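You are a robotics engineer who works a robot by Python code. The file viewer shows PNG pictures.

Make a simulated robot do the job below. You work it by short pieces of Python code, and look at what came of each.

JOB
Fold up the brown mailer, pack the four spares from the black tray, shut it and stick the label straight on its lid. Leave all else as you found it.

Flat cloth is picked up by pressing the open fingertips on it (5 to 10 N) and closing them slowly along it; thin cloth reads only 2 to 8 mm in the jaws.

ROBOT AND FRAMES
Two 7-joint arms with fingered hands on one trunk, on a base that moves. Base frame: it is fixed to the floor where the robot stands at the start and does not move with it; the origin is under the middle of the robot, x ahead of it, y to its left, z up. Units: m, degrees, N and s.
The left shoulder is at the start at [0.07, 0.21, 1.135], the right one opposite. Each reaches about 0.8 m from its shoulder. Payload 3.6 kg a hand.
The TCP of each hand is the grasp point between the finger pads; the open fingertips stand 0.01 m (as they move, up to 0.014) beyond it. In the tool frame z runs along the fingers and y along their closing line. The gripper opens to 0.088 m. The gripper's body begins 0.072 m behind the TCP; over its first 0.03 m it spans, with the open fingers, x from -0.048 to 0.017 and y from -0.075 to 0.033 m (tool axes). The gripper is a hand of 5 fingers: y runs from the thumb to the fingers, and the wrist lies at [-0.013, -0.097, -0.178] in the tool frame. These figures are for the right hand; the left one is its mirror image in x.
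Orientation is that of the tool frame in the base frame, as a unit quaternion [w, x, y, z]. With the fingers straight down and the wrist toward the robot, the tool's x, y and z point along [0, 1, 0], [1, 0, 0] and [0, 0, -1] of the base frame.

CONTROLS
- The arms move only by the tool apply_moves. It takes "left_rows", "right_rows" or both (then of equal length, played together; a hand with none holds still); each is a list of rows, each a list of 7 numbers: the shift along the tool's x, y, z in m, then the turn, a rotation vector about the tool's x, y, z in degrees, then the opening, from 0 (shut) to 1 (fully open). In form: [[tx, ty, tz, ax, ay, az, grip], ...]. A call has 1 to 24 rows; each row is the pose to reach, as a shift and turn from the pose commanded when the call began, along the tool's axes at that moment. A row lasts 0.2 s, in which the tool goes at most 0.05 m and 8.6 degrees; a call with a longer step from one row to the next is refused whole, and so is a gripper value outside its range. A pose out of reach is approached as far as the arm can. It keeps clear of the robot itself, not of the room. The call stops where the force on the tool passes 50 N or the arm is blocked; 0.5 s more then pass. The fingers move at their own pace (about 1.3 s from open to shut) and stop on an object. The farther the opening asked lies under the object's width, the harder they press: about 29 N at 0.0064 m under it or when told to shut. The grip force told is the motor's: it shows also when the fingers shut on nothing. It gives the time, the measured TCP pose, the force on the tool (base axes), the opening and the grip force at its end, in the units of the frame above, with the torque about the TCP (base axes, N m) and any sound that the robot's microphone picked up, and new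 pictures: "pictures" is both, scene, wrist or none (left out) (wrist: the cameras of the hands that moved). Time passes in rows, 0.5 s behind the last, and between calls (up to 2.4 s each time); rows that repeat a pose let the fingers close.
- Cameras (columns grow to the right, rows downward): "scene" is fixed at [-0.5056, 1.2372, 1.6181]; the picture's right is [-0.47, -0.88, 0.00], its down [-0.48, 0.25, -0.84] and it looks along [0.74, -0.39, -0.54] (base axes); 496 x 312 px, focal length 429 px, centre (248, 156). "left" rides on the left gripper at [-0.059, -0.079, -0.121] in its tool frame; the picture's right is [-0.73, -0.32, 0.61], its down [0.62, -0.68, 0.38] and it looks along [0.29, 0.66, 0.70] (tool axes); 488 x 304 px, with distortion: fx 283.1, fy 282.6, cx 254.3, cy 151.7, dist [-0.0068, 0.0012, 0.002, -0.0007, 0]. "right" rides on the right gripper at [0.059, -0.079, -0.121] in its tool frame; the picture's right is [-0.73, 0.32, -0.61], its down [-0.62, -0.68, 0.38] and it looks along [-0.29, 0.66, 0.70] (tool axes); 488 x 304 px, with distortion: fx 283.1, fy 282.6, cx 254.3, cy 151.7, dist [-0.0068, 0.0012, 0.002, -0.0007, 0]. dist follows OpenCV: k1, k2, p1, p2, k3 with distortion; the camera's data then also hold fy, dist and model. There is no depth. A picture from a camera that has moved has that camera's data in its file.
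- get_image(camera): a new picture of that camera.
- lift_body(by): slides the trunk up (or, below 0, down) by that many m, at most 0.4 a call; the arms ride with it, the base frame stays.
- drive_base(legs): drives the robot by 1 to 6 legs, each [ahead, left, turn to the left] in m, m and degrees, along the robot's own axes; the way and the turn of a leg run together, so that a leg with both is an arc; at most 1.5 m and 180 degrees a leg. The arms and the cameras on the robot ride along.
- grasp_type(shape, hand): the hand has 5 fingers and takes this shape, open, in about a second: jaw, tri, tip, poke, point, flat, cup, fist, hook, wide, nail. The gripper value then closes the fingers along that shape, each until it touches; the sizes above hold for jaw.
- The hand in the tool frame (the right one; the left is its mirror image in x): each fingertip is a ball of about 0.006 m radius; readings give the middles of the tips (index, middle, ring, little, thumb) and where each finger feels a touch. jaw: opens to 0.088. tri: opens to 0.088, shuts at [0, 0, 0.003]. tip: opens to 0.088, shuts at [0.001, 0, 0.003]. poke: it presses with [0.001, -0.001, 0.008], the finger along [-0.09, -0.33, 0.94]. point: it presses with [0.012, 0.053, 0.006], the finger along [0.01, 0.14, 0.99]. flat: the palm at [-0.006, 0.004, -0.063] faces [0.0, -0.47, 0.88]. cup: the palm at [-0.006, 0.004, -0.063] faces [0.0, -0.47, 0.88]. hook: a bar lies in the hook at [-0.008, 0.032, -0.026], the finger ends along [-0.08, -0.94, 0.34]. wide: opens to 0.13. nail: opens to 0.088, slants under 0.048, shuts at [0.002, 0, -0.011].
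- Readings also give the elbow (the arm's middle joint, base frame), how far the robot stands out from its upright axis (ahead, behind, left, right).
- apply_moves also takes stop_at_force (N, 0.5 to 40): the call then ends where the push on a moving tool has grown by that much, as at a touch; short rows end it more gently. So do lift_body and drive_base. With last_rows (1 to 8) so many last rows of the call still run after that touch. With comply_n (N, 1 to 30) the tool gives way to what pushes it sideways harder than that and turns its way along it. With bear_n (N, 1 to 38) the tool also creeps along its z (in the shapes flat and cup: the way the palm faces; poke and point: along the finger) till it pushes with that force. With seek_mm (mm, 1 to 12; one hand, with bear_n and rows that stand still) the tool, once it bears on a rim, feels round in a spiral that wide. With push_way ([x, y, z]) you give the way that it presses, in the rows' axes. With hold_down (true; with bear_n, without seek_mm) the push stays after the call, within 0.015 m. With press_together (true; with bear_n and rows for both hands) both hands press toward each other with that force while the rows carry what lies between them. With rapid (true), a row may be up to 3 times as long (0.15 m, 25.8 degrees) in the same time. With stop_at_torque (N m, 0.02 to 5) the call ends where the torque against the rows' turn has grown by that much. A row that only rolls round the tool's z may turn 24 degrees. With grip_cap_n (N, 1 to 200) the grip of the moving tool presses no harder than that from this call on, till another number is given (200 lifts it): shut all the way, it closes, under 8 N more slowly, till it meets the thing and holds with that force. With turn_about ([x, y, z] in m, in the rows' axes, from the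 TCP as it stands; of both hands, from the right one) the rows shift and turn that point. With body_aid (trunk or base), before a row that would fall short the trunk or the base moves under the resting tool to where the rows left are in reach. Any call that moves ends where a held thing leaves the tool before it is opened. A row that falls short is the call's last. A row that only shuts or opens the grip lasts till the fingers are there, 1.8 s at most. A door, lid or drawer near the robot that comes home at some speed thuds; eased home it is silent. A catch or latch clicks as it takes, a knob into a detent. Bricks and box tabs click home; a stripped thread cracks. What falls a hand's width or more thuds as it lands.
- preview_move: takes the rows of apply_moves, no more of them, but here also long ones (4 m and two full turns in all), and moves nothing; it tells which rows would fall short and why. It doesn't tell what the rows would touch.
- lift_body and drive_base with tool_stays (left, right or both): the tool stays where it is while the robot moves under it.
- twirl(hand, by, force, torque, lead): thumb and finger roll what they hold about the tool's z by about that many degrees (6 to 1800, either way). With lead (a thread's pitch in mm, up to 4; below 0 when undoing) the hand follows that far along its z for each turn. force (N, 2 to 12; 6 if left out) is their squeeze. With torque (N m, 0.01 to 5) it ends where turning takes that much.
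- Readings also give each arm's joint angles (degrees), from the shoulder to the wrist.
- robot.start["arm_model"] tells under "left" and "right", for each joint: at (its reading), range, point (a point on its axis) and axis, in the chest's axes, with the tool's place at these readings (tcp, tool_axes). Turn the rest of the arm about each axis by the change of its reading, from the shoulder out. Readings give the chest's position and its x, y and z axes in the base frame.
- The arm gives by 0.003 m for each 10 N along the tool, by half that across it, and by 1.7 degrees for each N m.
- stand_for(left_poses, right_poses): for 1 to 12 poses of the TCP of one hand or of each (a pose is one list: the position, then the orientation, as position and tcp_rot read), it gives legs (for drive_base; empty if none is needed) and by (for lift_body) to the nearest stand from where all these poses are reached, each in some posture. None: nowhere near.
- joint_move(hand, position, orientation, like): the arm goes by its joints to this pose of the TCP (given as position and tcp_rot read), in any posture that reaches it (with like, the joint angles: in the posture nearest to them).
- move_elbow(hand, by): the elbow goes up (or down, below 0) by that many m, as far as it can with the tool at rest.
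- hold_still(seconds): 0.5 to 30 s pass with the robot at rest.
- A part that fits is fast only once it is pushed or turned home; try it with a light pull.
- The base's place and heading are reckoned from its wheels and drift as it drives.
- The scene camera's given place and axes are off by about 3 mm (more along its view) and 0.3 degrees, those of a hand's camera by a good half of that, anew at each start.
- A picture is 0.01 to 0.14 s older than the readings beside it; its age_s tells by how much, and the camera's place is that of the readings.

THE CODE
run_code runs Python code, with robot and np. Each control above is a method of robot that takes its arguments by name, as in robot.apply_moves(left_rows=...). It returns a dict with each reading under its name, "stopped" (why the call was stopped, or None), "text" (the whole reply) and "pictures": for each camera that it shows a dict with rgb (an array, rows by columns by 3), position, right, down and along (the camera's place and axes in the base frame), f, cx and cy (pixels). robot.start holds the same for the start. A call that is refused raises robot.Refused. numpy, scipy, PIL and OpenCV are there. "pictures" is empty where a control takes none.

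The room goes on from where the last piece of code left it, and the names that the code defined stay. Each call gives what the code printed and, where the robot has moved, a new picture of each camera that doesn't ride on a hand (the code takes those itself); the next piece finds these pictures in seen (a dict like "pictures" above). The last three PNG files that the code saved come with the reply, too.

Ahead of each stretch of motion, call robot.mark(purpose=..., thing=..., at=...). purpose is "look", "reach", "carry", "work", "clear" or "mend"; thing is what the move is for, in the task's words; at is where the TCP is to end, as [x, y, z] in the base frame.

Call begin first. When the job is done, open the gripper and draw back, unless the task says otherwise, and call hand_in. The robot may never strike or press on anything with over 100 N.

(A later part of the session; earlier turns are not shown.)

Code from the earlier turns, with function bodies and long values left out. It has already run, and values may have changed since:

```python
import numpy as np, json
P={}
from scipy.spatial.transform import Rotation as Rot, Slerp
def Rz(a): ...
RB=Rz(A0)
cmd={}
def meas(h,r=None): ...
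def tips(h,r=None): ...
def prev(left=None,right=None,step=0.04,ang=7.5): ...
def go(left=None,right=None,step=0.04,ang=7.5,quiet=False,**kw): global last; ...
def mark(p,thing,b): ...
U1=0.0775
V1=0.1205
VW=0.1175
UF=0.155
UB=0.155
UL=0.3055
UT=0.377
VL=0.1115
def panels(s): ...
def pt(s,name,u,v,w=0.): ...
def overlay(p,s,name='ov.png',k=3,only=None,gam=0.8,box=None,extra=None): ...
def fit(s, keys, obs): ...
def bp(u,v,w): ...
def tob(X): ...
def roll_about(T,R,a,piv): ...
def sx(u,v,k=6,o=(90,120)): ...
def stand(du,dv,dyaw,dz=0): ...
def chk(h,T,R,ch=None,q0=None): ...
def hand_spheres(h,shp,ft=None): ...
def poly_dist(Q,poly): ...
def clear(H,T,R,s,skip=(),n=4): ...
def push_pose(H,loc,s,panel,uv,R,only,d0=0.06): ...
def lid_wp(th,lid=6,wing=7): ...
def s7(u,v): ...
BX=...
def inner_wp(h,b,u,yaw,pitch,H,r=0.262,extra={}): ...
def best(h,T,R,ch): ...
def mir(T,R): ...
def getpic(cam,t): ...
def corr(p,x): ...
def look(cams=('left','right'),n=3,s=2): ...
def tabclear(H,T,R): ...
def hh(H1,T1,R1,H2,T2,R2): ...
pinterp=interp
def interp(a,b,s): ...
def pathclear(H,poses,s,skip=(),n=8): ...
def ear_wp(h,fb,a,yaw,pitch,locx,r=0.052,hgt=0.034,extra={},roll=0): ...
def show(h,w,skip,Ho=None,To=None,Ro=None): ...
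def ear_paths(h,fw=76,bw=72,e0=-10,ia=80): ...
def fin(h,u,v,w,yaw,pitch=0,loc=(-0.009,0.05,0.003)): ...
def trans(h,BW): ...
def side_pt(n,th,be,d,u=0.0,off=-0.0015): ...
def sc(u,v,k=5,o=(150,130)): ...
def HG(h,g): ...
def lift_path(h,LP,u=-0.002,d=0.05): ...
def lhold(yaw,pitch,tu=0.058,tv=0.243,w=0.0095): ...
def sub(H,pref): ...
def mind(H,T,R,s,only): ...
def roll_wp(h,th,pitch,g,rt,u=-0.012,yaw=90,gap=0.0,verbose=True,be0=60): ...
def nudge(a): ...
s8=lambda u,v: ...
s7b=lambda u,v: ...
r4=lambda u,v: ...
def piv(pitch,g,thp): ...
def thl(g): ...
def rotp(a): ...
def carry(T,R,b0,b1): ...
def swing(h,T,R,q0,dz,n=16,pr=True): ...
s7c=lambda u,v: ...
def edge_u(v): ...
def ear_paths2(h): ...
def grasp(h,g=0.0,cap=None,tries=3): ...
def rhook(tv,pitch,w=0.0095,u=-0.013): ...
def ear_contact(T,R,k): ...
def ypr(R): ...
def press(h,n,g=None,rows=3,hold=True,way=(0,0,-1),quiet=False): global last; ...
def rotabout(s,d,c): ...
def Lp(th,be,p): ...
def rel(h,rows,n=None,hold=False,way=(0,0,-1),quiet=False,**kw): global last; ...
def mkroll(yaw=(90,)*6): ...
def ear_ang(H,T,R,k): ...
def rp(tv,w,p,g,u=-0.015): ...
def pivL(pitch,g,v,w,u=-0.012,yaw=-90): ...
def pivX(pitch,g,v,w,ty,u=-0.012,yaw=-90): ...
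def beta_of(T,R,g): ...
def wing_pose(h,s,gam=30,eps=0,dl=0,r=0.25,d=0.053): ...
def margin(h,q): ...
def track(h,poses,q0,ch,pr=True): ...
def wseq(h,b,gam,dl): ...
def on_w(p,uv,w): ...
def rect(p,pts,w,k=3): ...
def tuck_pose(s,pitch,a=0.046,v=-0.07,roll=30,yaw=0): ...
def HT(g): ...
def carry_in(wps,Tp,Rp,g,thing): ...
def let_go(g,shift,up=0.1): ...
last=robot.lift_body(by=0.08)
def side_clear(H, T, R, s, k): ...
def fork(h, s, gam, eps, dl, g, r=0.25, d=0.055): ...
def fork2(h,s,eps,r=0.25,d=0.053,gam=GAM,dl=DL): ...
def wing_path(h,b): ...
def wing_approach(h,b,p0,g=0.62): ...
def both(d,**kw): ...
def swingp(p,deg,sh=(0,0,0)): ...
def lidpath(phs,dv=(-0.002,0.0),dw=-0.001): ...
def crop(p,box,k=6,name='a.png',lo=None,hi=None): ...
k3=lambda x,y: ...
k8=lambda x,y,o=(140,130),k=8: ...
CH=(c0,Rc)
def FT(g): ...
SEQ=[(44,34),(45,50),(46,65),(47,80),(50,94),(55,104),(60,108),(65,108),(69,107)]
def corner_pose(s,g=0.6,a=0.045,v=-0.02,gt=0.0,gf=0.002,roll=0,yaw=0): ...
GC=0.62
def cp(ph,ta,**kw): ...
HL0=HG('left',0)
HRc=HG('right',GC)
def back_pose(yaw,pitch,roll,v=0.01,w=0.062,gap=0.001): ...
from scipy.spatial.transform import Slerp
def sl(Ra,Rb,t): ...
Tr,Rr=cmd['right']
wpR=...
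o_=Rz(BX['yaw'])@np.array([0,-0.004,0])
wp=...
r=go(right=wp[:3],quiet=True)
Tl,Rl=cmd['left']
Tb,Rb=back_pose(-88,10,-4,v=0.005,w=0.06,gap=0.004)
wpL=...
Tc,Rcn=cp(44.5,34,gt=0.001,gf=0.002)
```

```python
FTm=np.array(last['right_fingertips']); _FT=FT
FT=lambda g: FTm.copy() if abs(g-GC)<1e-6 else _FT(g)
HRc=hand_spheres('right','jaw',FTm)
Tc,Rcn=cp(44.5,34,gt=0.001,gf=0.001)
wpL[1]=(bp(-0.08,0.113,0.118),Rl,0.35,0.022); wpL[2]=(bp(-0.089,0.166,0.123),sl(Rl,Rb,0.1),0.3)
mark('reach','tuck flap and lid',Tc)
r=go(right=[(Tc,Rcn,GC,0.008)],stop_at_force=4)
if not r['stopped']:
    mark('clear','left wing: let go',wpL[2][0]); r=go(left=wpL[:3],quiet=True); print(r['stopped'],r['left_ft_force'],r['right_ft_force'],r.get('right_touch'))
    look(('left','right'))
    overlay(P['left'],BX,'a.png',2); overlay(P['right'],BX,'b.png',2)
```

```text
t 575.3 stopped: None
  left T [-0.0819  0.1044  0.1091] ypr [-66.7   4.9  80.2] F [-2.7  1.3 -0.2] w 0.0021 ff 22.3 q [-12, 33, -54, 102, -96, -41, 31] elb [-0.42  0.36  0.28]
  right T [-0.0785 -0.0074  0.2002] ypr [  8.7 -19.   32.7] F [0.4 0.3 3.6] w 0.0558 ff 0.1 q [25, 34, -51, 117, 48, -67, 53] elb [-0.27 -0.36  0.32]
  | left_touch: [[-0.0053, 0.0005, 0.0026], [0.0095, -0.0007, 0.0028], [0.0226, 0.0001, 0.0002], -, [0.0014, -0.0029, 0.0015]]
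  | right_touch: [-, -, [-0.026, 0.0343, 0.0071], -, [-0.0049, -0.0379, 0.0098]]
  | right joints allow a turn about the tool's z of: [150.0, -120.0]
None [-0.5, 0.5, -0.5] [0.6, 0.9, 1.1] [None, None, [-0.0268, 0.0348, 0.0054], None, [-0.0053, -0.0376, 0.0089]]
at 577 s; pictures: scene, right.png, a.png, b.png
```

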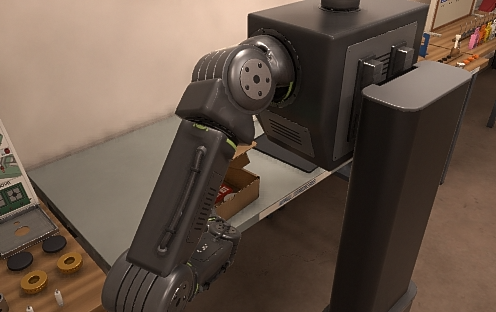

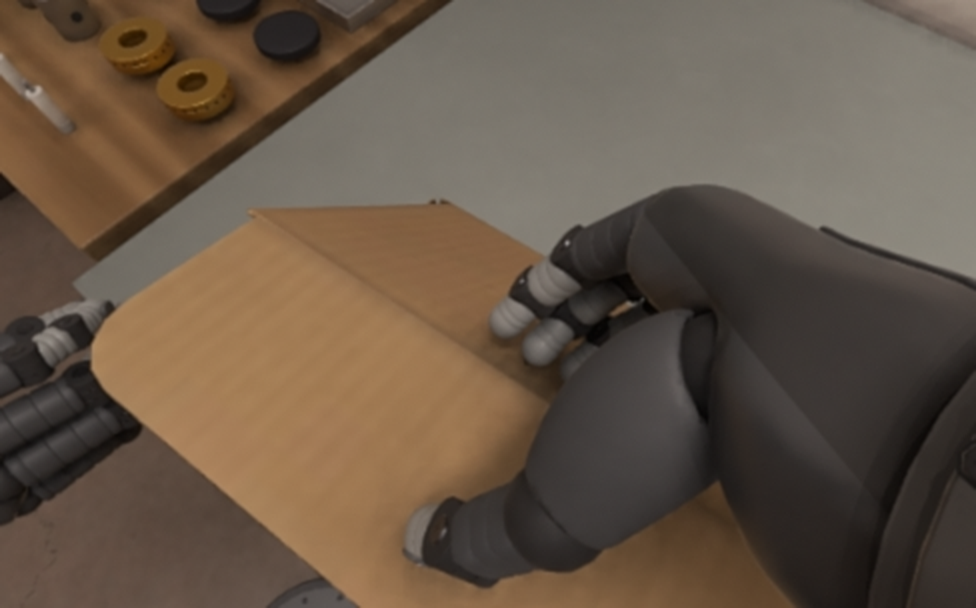

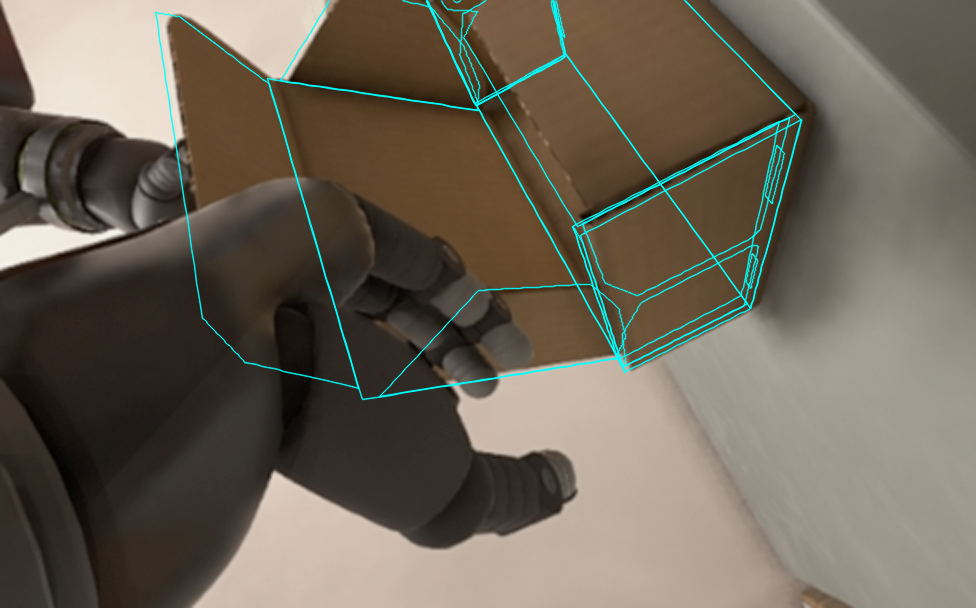

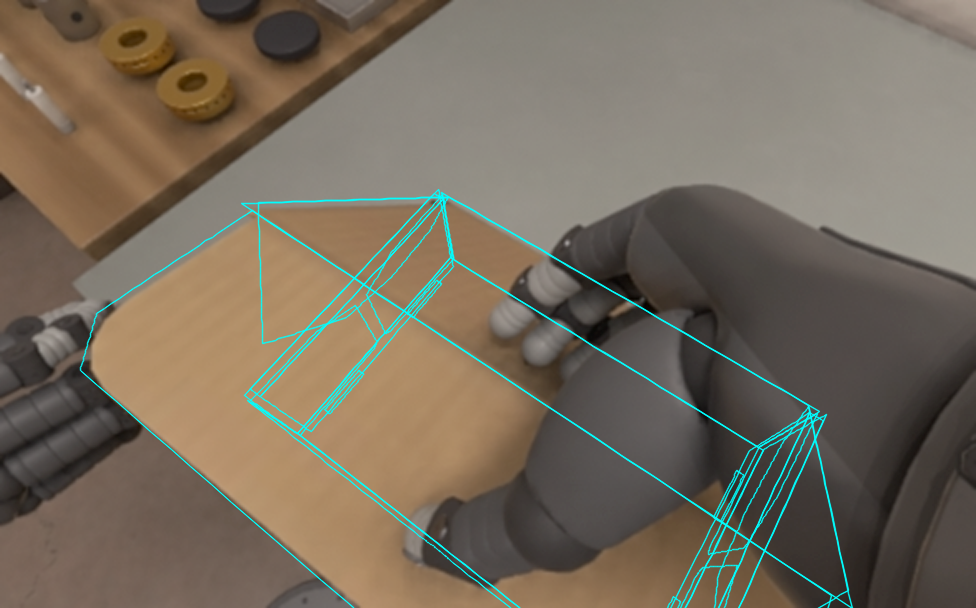

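```python
L1,R1=P['left'],P['right']
mark('reach','back wall of the box, to steady it',wpL[-2][0])
go(left=wpL[3:-1])
look(('left','scene'))
overlay(L1,None,'a.png',3,gam=0.6); overlay(P['left'],BX,'b.png',3,gam=0.7); overlay(P['scene'],BX,'c.png',5,box=(120,90,300,260))
```

```text
t 580.7 stopped: None
  left T [0.0617 0.0286 0.0879] ypr [-83.9   9.9  -4.2] F [-0.  -0.5 -0.1] w 0.0001 ff 22.0 q [78, 14, -141, 59, 19, 32, 63] elb [-0.09  0.26  0.46]
  right T [-0.0786 -0.0076  0.2   ] ypr [  8.6 -19.3  33.1] F [ 0.6 -0.7  0.6] w 0.0556 ff 0.0 q [24, 34, -51, 118, 48, -67, 53] elb [-0.27 -0.36  0.32]
  | right_touch: [-, -, [-0.0264, 0.0344, 0.0064], -, -]
  | left joints allow a turn about the tool's z of: [30.0, -110.0]
at 581 s; pictures: scene, a.png, b.png, c.png
```

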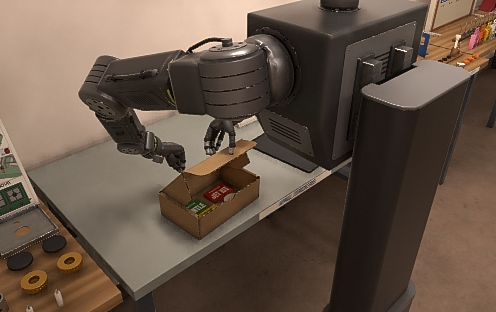

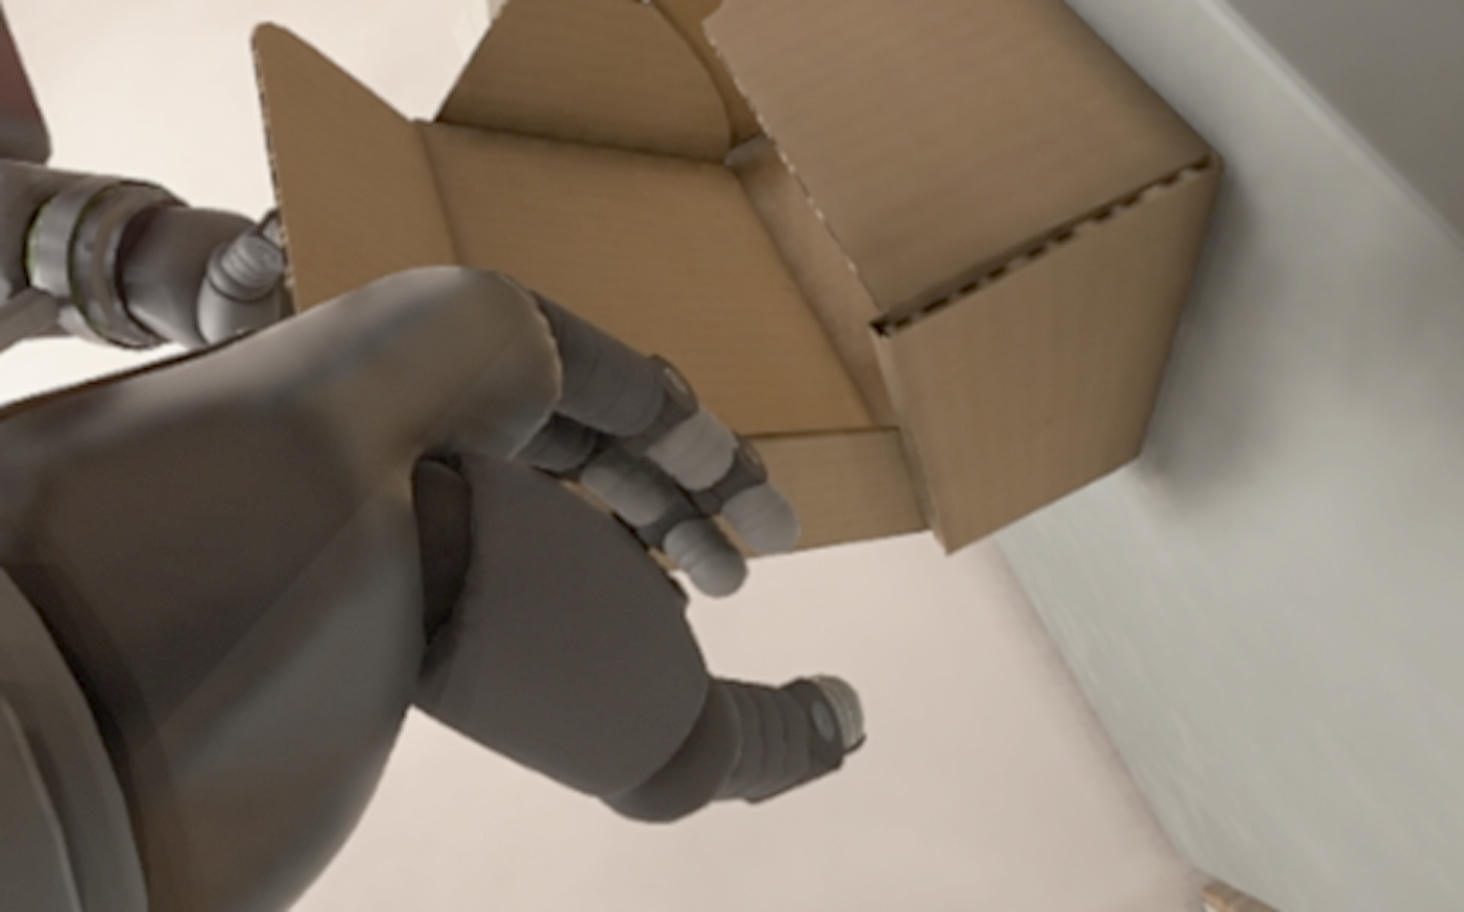

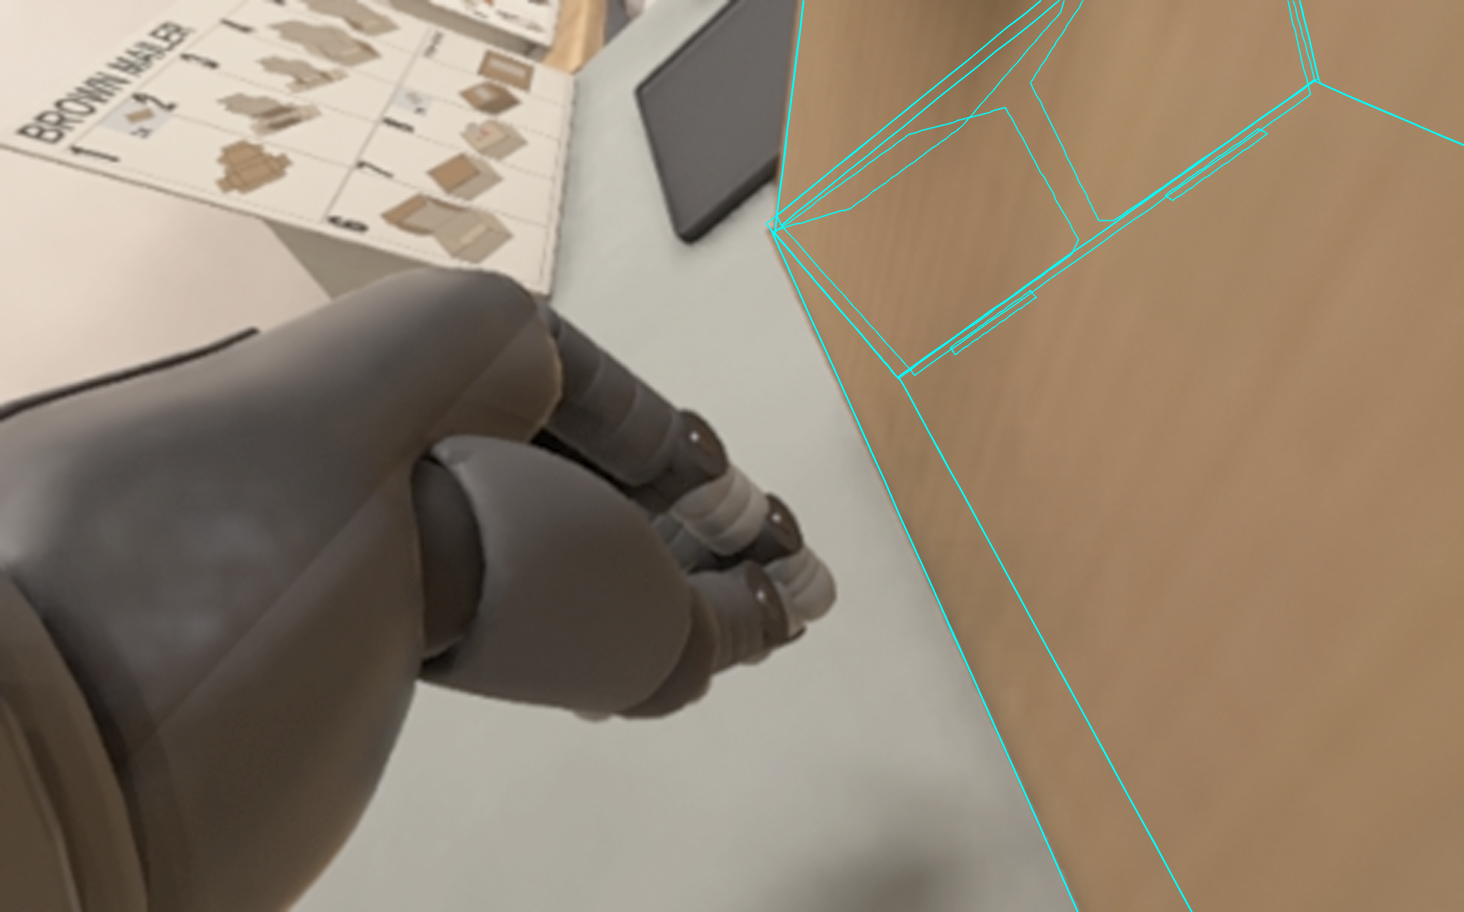

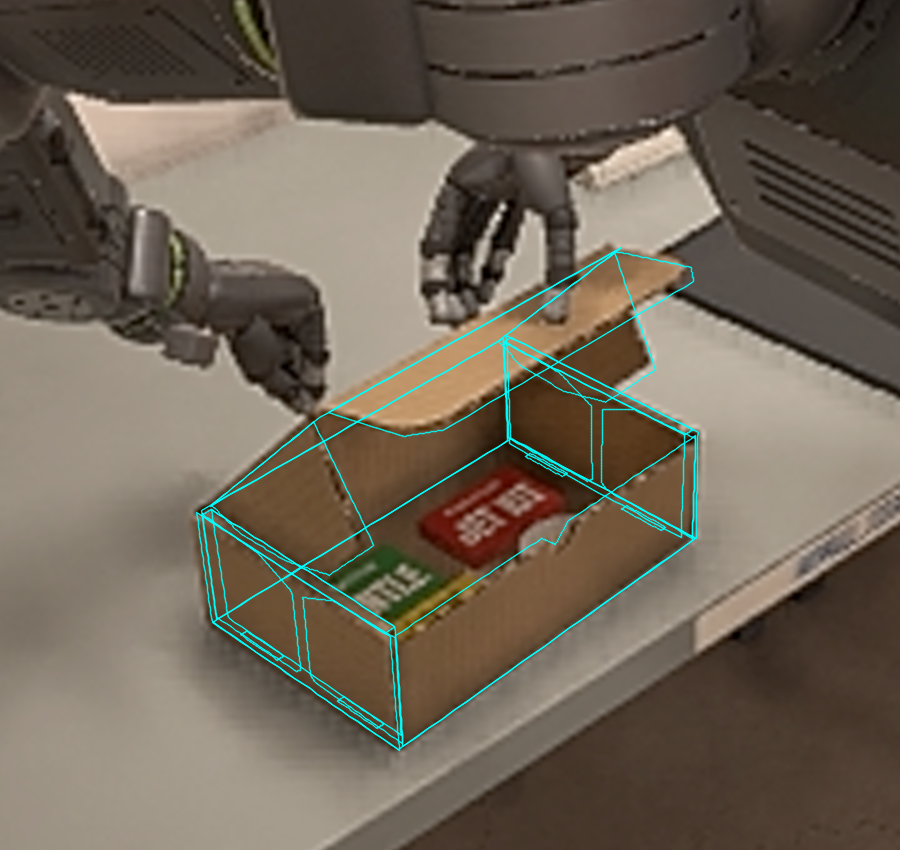

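```python
k5=lambda x,y,o=(120,90),k=5:(o[0]+(x+0.5)/k-0.5,o[1]+(y+0.5)/k-0.5)
L2,S2=P['left'],P['scene']
obs=[(L1,k3(887,338),'oL',(-0.078,0.1995,-0.002)),(L1,k3(948,553),'oL',(0.078,0.1995,-0.002)),(L1,k3(1140,457),'oL',(0.078,V1-0.001,-0.002)),(L1,k3(1222,165),'oL',(-0.078,V1-0.001,-0.002)),
(L1,k3(880,312),'front',(-UF,VW,-0.001),(-UF,0,-0.001)),(L1,k3(705,25),'front',(-UF,VW,-0.001),(-UF,0,-0.001)),
(L1,k3(418,121),'lid',(UL,-VL,0)),(L1,k3(728,162),'lid',(UB,-VL,0)),(L1,k3(256,60),'tuck',(UT,-0.09),(UT,0)),(L1,k3(290,280),'tuck',(UT,-0.09),(UT,0)),(L1,k3(330,62),'tuck',(UL,-0.106),(UT,-0.106)),
(L2,k3(767,231),'oR',(0.078,-0.1995,-0.002)),(L2,k3(1075,905),'back',(UB,VW,-0.002),(UB,0,-0.002)),(L2,k3(803,5),'lid',(UB,-VL,-0.002),(UL,-VL,-0.002)),
(S2,k5(193,513),'oL',(0.078,0.1995,-0.002)),(S2,k5(205,620),'oL',(0.078,V1-0.001,-0.002)),(S2,k5(398,750),'oL',(-0.078,V1-0.001,-0.002)),(S2,k5(692,540),'oR',(-0.078,-V1+0.001,-0.002)),(S2,k5(697,433),'oR',(-0.078,-0.1995,-0.002))]
s3=fit(BX,['u','v','w','yaw','lid','tuck','front','back'],obs)
s4=fit(BX,['u','v','yaw','lid','tuck','front','back'],obs)
T,R=meas('right'); tc=last['right_touch'][2]; X=T+R@np.array(tc)
for s in (BX,s3,s4):
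    M=panels(s)['lid'][0]; print('ring touch in lid',((X-M[:3,3])@M[:3,:3]).round(4)); M=panels(s)['tuck'][0]; print('thumb centre in tuck',((tips('right')[4]-M[:3,3])@M[:3,:3]).round(4))
```

```text
{'u': -0.0398, 'v': 0.0001, 'w': -0.0054, 'yaw': 4.4882, 'lid': 41.212, 'tuck': 35.3872, 'front': 86.1872, 'back': 91.3473} res [-0.3  1.2 -0.2  0.1  0.3 -0.4  1.1 -0.4 -0.5  0.8 -2.  -1.2 -0.3 -0.9
 -0.2  0.  -0.3 -1.   1.2  0.4  1.6  0.6  0.9  1.3  1.8  0.4  1.3  1.1
  0.1  0.4 -0.2]
{'u': -0.0453, 'v': 0.0041, 'yaw': 5.2105, 'lid': 47.259, 'tuck': 36.8937, 'front': 76.0813, 'back': 87.8474} res [-7.1  3.8 -2.7  4.8 -0.6  3.4 -1.2 -0.2 -0.6  0.9 -3.9 -1.2 -1.9  3.5
  0.  -0.5 -1.1 -0.3 -3.   0.3  2.   0.3  1.3  1.1  2.3  1.1  1.7  1.3
 -0.3  0.7 -0.7]
ring touch in lid [ 0.2781 -0.0177 -0.0028]
thumb centre in tuck [ 0.3508 -0.0148 -0.0087]
ring touch in lid [ 0.2823 -0.0151 -0.0032]
thumb centre in tuck [ 0.3544 -0.0116 -0.0108]
ring touch in lid [ 0.2781 -0.0195 -0.0051]
thumb centre in tuck [ 0.3484 -0.0152 -0.0142]
at 581 s; pictures: none, as the robot has not moved
```

```python
BX.update(u=-0.041,v=0.0015,w=-0.003,yaw=4.4,back=90.5,front=87.5,tuck=35.5,lid=42.5)
M=panels(BX)['lid'][0]; print('ring',((X-M[:3,3])@M[:3,:3]).round(4))
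Tb,Rb=back_pose(-88,10,-4,v=0.005,w=0.058,gap=0.001)
mark('reach','back wall of the box, to steady it',Tb)
r=go(left=[(Tb+Rz(BX['yaw'])@np.array([0.004,0.004,0.008]),Rb,0,0.012),(Tb,Rb,0,0.005)],stop_at_force=2.5)
SEQ=[(43.5,36),(44.5,50),(46,65),(47.5,80),(50,94),(54,105)]
ps=[cp(*x,gt=0.0015,gf=0.002)+(GC,) for x in SEQ]
print(tob(cmd['right'][0]).round(4),ypr(cmd['right'][1]).round(1))
for p in ps: print(tob(p[0]).round(4),ypr(p[1]).round(1),hh(HL0,Tb,Rb,HRc,*p[:2]))
prev(right=ps)
```

```text
ring [ 0.2806 -0.0166 -0.0025]
t 582.6 stopped: None
  left T [0.0526 0.0141 0.0577] ypr [-83.9   9.8  -4.1] F [-0.2 -0.   0.2] w 0.0001 ff 22.0 q [71, 13, -134, 54, 9, 30, 68] elb [-0.1   0.26  0.43]
  right T [-0.0786 -0.0078  0.2   ] ypr [  8.7 -19.2  33. ] F [ 0.9 -0.5  1.5] w 0.0556 ff 0.0 q [25, 34, -51, 118, 48, -67, 53] elb [-0.27 -0.36  0.31]
  | right_touch: [-, -, [-0.0264, 0.035, 0.0072], -, [-0.0048, -0.0374, 0.009]]
  | left joints allow a turn about the tool's z of: [30.0, -90.0]
[-0.0386 -0.0063  0.1996] [  9.  -19.1  32.9]
[-0.0376 -0.0076  0.1976] [ 10.2 -17.6  32.8] (0.0842, 'cam', 'f0_1.0')
[-0.0422 -0.0076  0.1898] [16.3 -6.1 31.3] (0.0853, 'cam', 'f0_1.0')
[-0.0454 -0.0076  0.18  ] [22.3  6.  28.4] (0.0862, 'cam', 'f0_1.0')
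[-0.0457 -0.0076  0.1697] [26.9 16.  25.1] (0.0864, 'cam', 'f0_1.0')
[-0.0444 -0.0076  0.1575] [29.8 23.3 22.2] (0.0864, 'cam', 'f0_1.0')
[-0.0431 -0.0076  0.1437] [31.5 28.1 20. ] (0.0839, 'palm', 'f2_1.0')
9 rows; every row is in reach
right fingertips at the last pose, as now bent (base frame): [[0.39, 0.877, 0.977], [0.4, 0.867, 0.973], [0.41, 0.857, 0.971], [0.419, 0.844, 0.975], [0.346, 0.837, 0.946]]
at 583 s; pictures: scene
```

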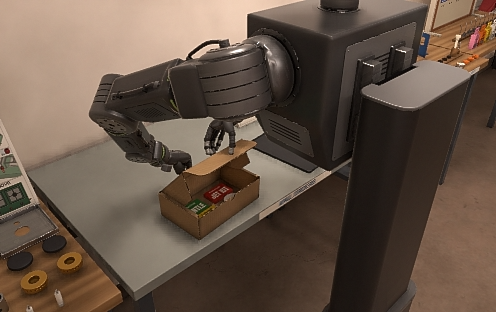

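```python
mark('work','tuck flap: fold it in as the lid goes down',ps[-1][0])
r=go(right=ps[1:],ang=5,stop_at_force=12)
look(('right','scene'))
s=dict(BX,lid=54,tuck=105)
overlay(P['right'],s,'a.png',3,gam=0.7,only=('lid','tuck','front')); overlay(P['scene'],s,'b.png',8,box=(140,130,290,250),gam=0.7,only=('lid','tuck','front','oL')); overlay(P['scene'],None,'c.png',8,box=(140,130,290,250),gam=0.7)
```

```text
t 586.0 stopped: None
  left T [0.0525 0.0138 0.0582] ypr [-83.8  10.   -4. ] F [ 3.5 -0.3  0. ] w 0.0001 ff 21.8 q [71, 13, -134, 54, 9, 31, 68] elb [-0.1   0.25  0.43]
  right T [-0.0858 -0.0072  0.1445] ypr [31.2 27.9 20.3] F [-5.2 -1.4  3.4] w 0.057 ff 0.0 q [-5, 33, -46, 116, -5, -24, 48] elb [-0.4  -0.36  0.28]
  | left_touch: [[-0.0122, 0.0103, -0.0138], -, -, -, -]
  | right_touch: [-, -, -, -, [-0.0029, -0.0359, 0.0077]]
  | right joints allow a turn about the tool's z of: [60.0, -300.0]
at 586 s; pictures: scene, a.png, b.png, c.png
```

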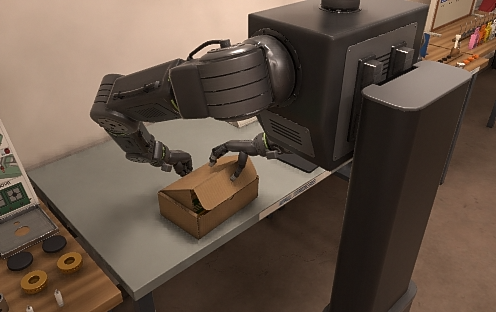

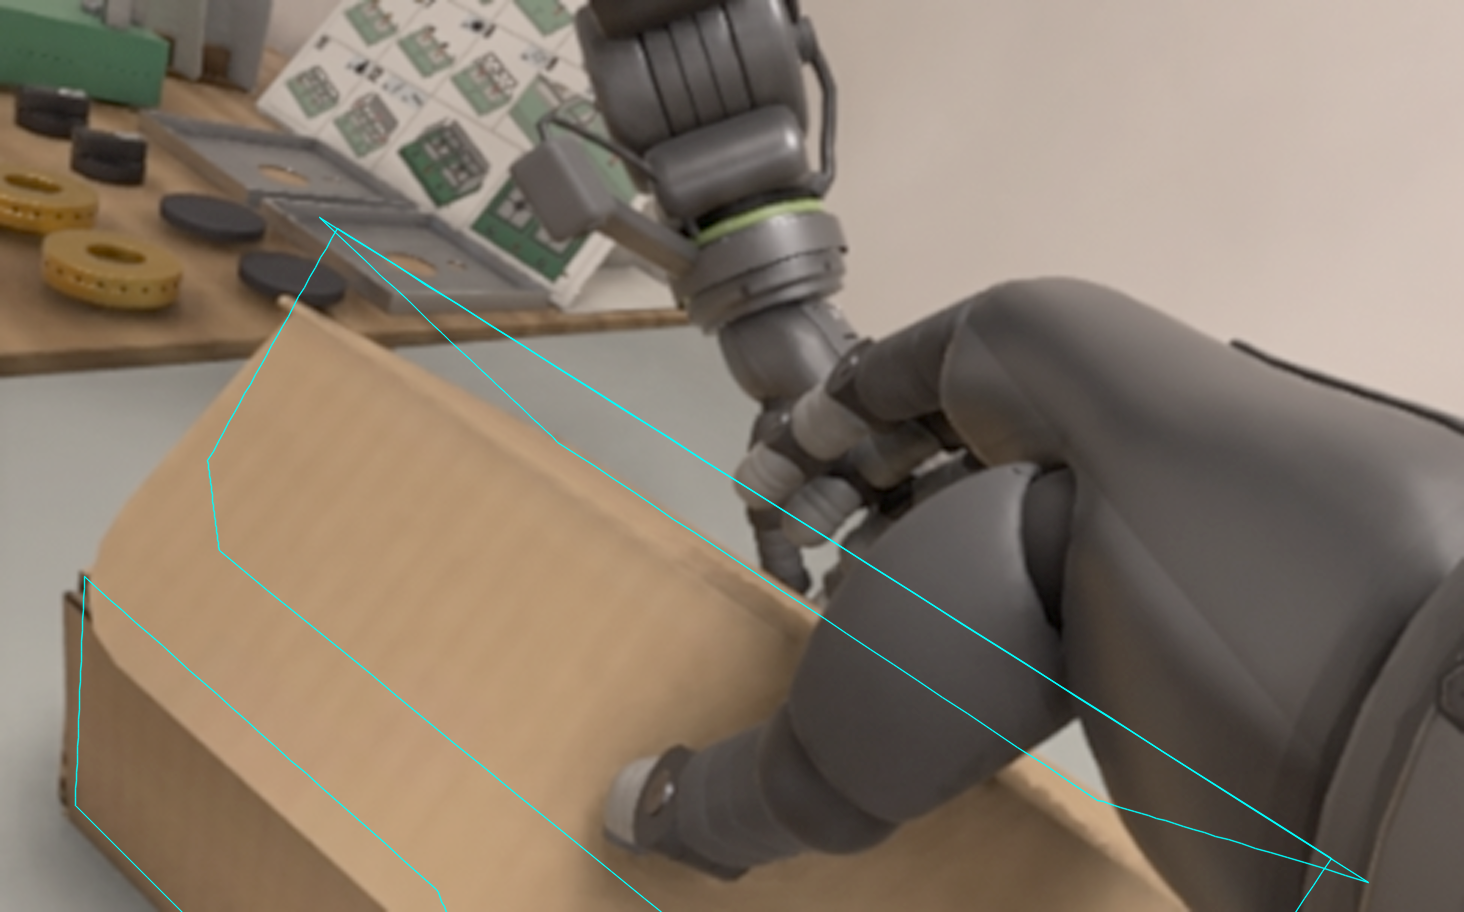

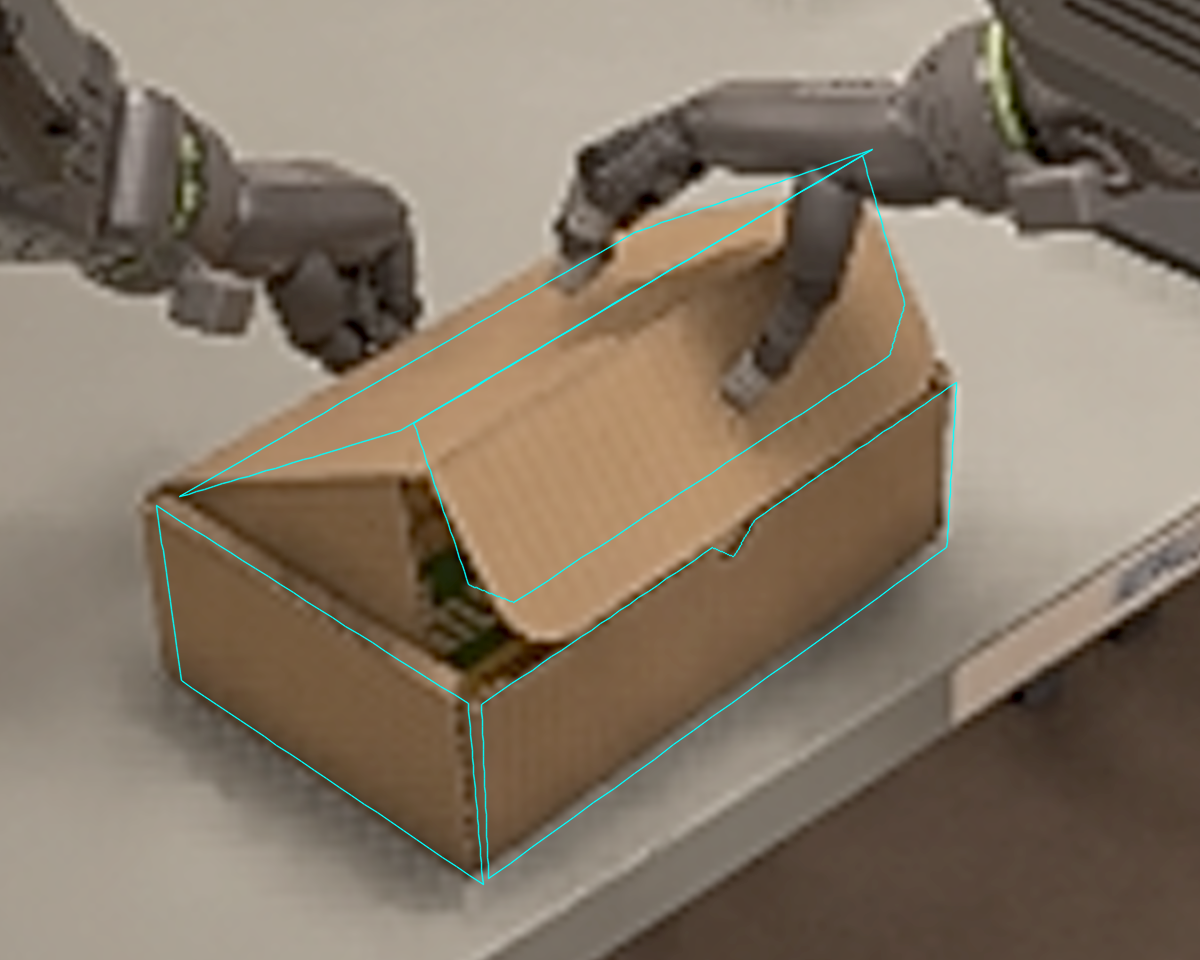

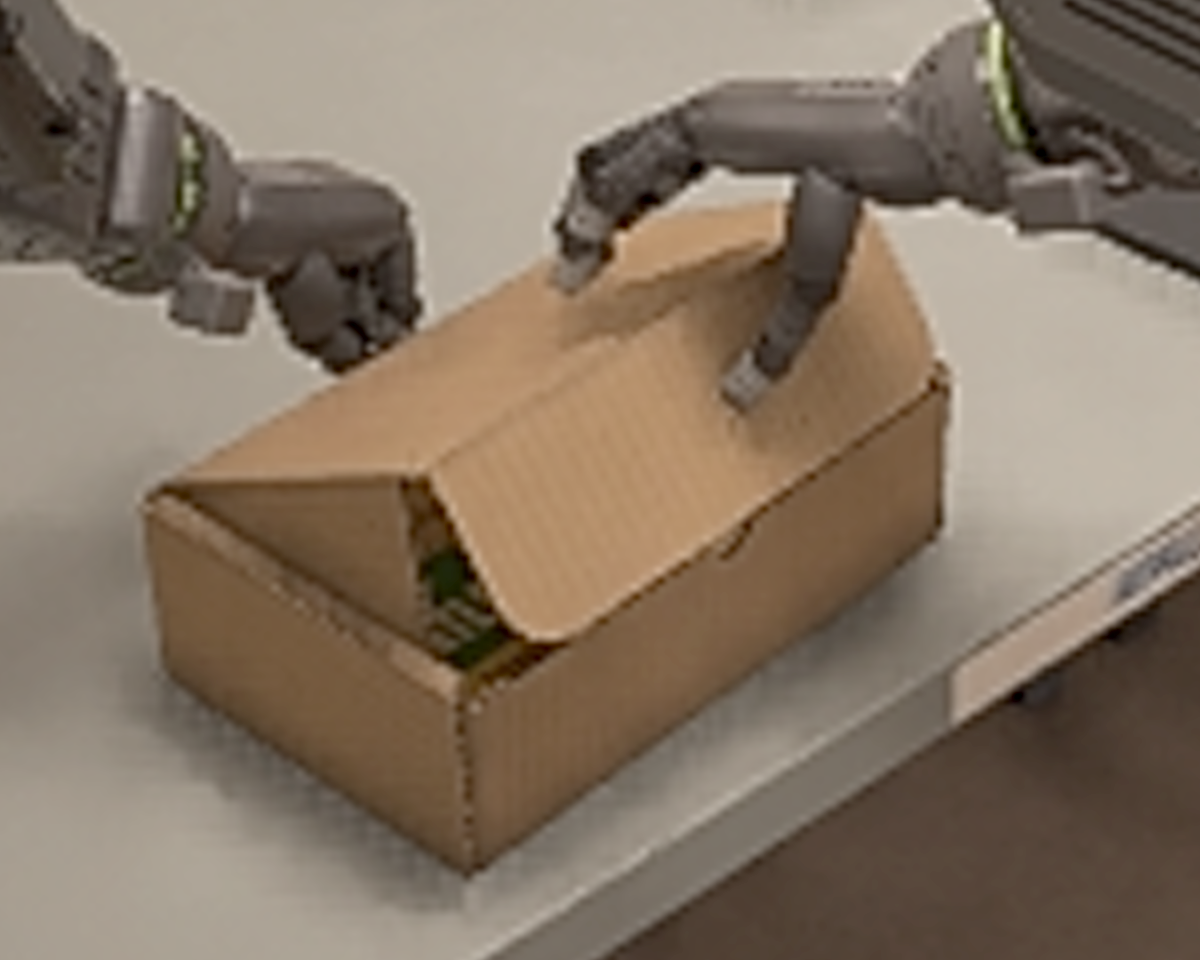

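```python
R3,S3=P['right'],P['scene']
obs=[(R3,k3(280,301),'lid',(UL,VL,-0.002)),(R3,k3(200,410),'tuck',(UL,0.106,-0.002),(UT,0.106,-0.002)),(R3,k3(110,535),'tuck',(UL,0.106,-0.002),(UT,0.106,-0.002)),
(R3,k3(150,695),'tuck',(UT,0.09,-0.003),(UT,0,-0.003)),(R3,k3(380,905),'tuck',(UT,0.09,-0.003),(UT,0,-0.003)),
(R3,k3(1130,840),'lid',(UL,VL,-0.003),(UL,0,-0.003)),(R3,k3(600,470),'lid',(UL,VL,-0.003),(UL,0,-0.003)),
(R3,k3(65,594),'oL',(-0.078,0.1995,-0.002)),(R3,k3(61,803),'oL',(-0.078,V1-0.001,-0.002)),(R3,k3(165,910),'base',(-U1-0.002,0.1,-0.002),(-U1-0.002,0,-0.002)),
(S3,k8(142,512),'oL',(0.078,0.1995,-0.002)),(S3,k8(163,672),'oL',(0.078,V1-0.001,-0.002)),(S3,k8(470,878),'oL',(-0.078,V1-0.001,-0.002)),(S3,k8(942,535),'oR',(-0.078,-V1+0.001,-0.002)),(S3,k8(463,705),'oL',(-0.078,0.1995,-0.002)),
(S3,k8(415,476),'lid',(UL,VL,-0.002)),(S3,k8(580,632),'tuck',(UT,0.09,-0.002),(UT,0,-0.002)),(S3,k8(900,408),'tuck',(UT,0.09,-0.002),(UT,0,-0.002)),(S3,k8(490,585),'tuck',(UL,0.106,-0.002),(UT,0.106,-0.002))]
s5=fit(dict(BX,lid=60,tuck=88),['u','v','w','yaw','lid','tuck'],obs)
def sb(s,X): return (np.array(X)-[s['u'],s['v'],0])@Rz(s['yaw'])
print('tip inner',sb(s5,pt(s5,'tuck',UT,0,0)).round(4),'outer',sb(s5,pt(s5,'tuck',UT,0,-0.003)).round(4),'front top inner',sb(s5,pt(s5,'front',-UF,0.05,0)).round(4),'outer',sb(s5,pt(s5,'front',-UF,0.05,-0.003)).round(4))
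T,R=meas('right'); X=T+R@np.array(last['right_touch'][4]); M=panels(s5)['tuck'][0]; print('thumb touch',((X-M[:3,3])@M[:3,:3]).round(4), 'F in tuck',((np.array(last['right_ft_force'])@RB)@M[:3,:3]).round(1))
overlay(R3,s5,'a.png',3,gam=0.7,only=('lid','tuck','front','oL')); crop(R3,(0,160,160,304),7,'b.png'); crop(S3,(190,160,270,230),14,'c.png')
```

```text
{'u': -0.0384, 'v': 0.0018, 'w': -0.0083, 'yaw': 6.1051, 'lid': 59.6444, 'tuck': 85.172} res [-0.7 -3.7 -0.4 -2.8  0.8  3.3  0.9 -6.1  6.6 -4.7 -0.3  5.  -2.7  1.
  1.3  1.5  3.6  2.1  2.6  0.6  1.3  1.1  1.2  1.2  0.4 -1.7 -1.1  1.1]
tip inner [-0.0944 -0.      0.0883] outer [-0.0969  0.      0.09  ] front top inner [-0.0809  0.05    0.0721] outer [-0.0839  0.05    0.072 ]
thumb touch [ 0.3393 -0.0108 -0.0036] F in tuck [ 0.2 -0.8 -6.3]
at 586 s; pictures: a.png, b.png, c.png
```

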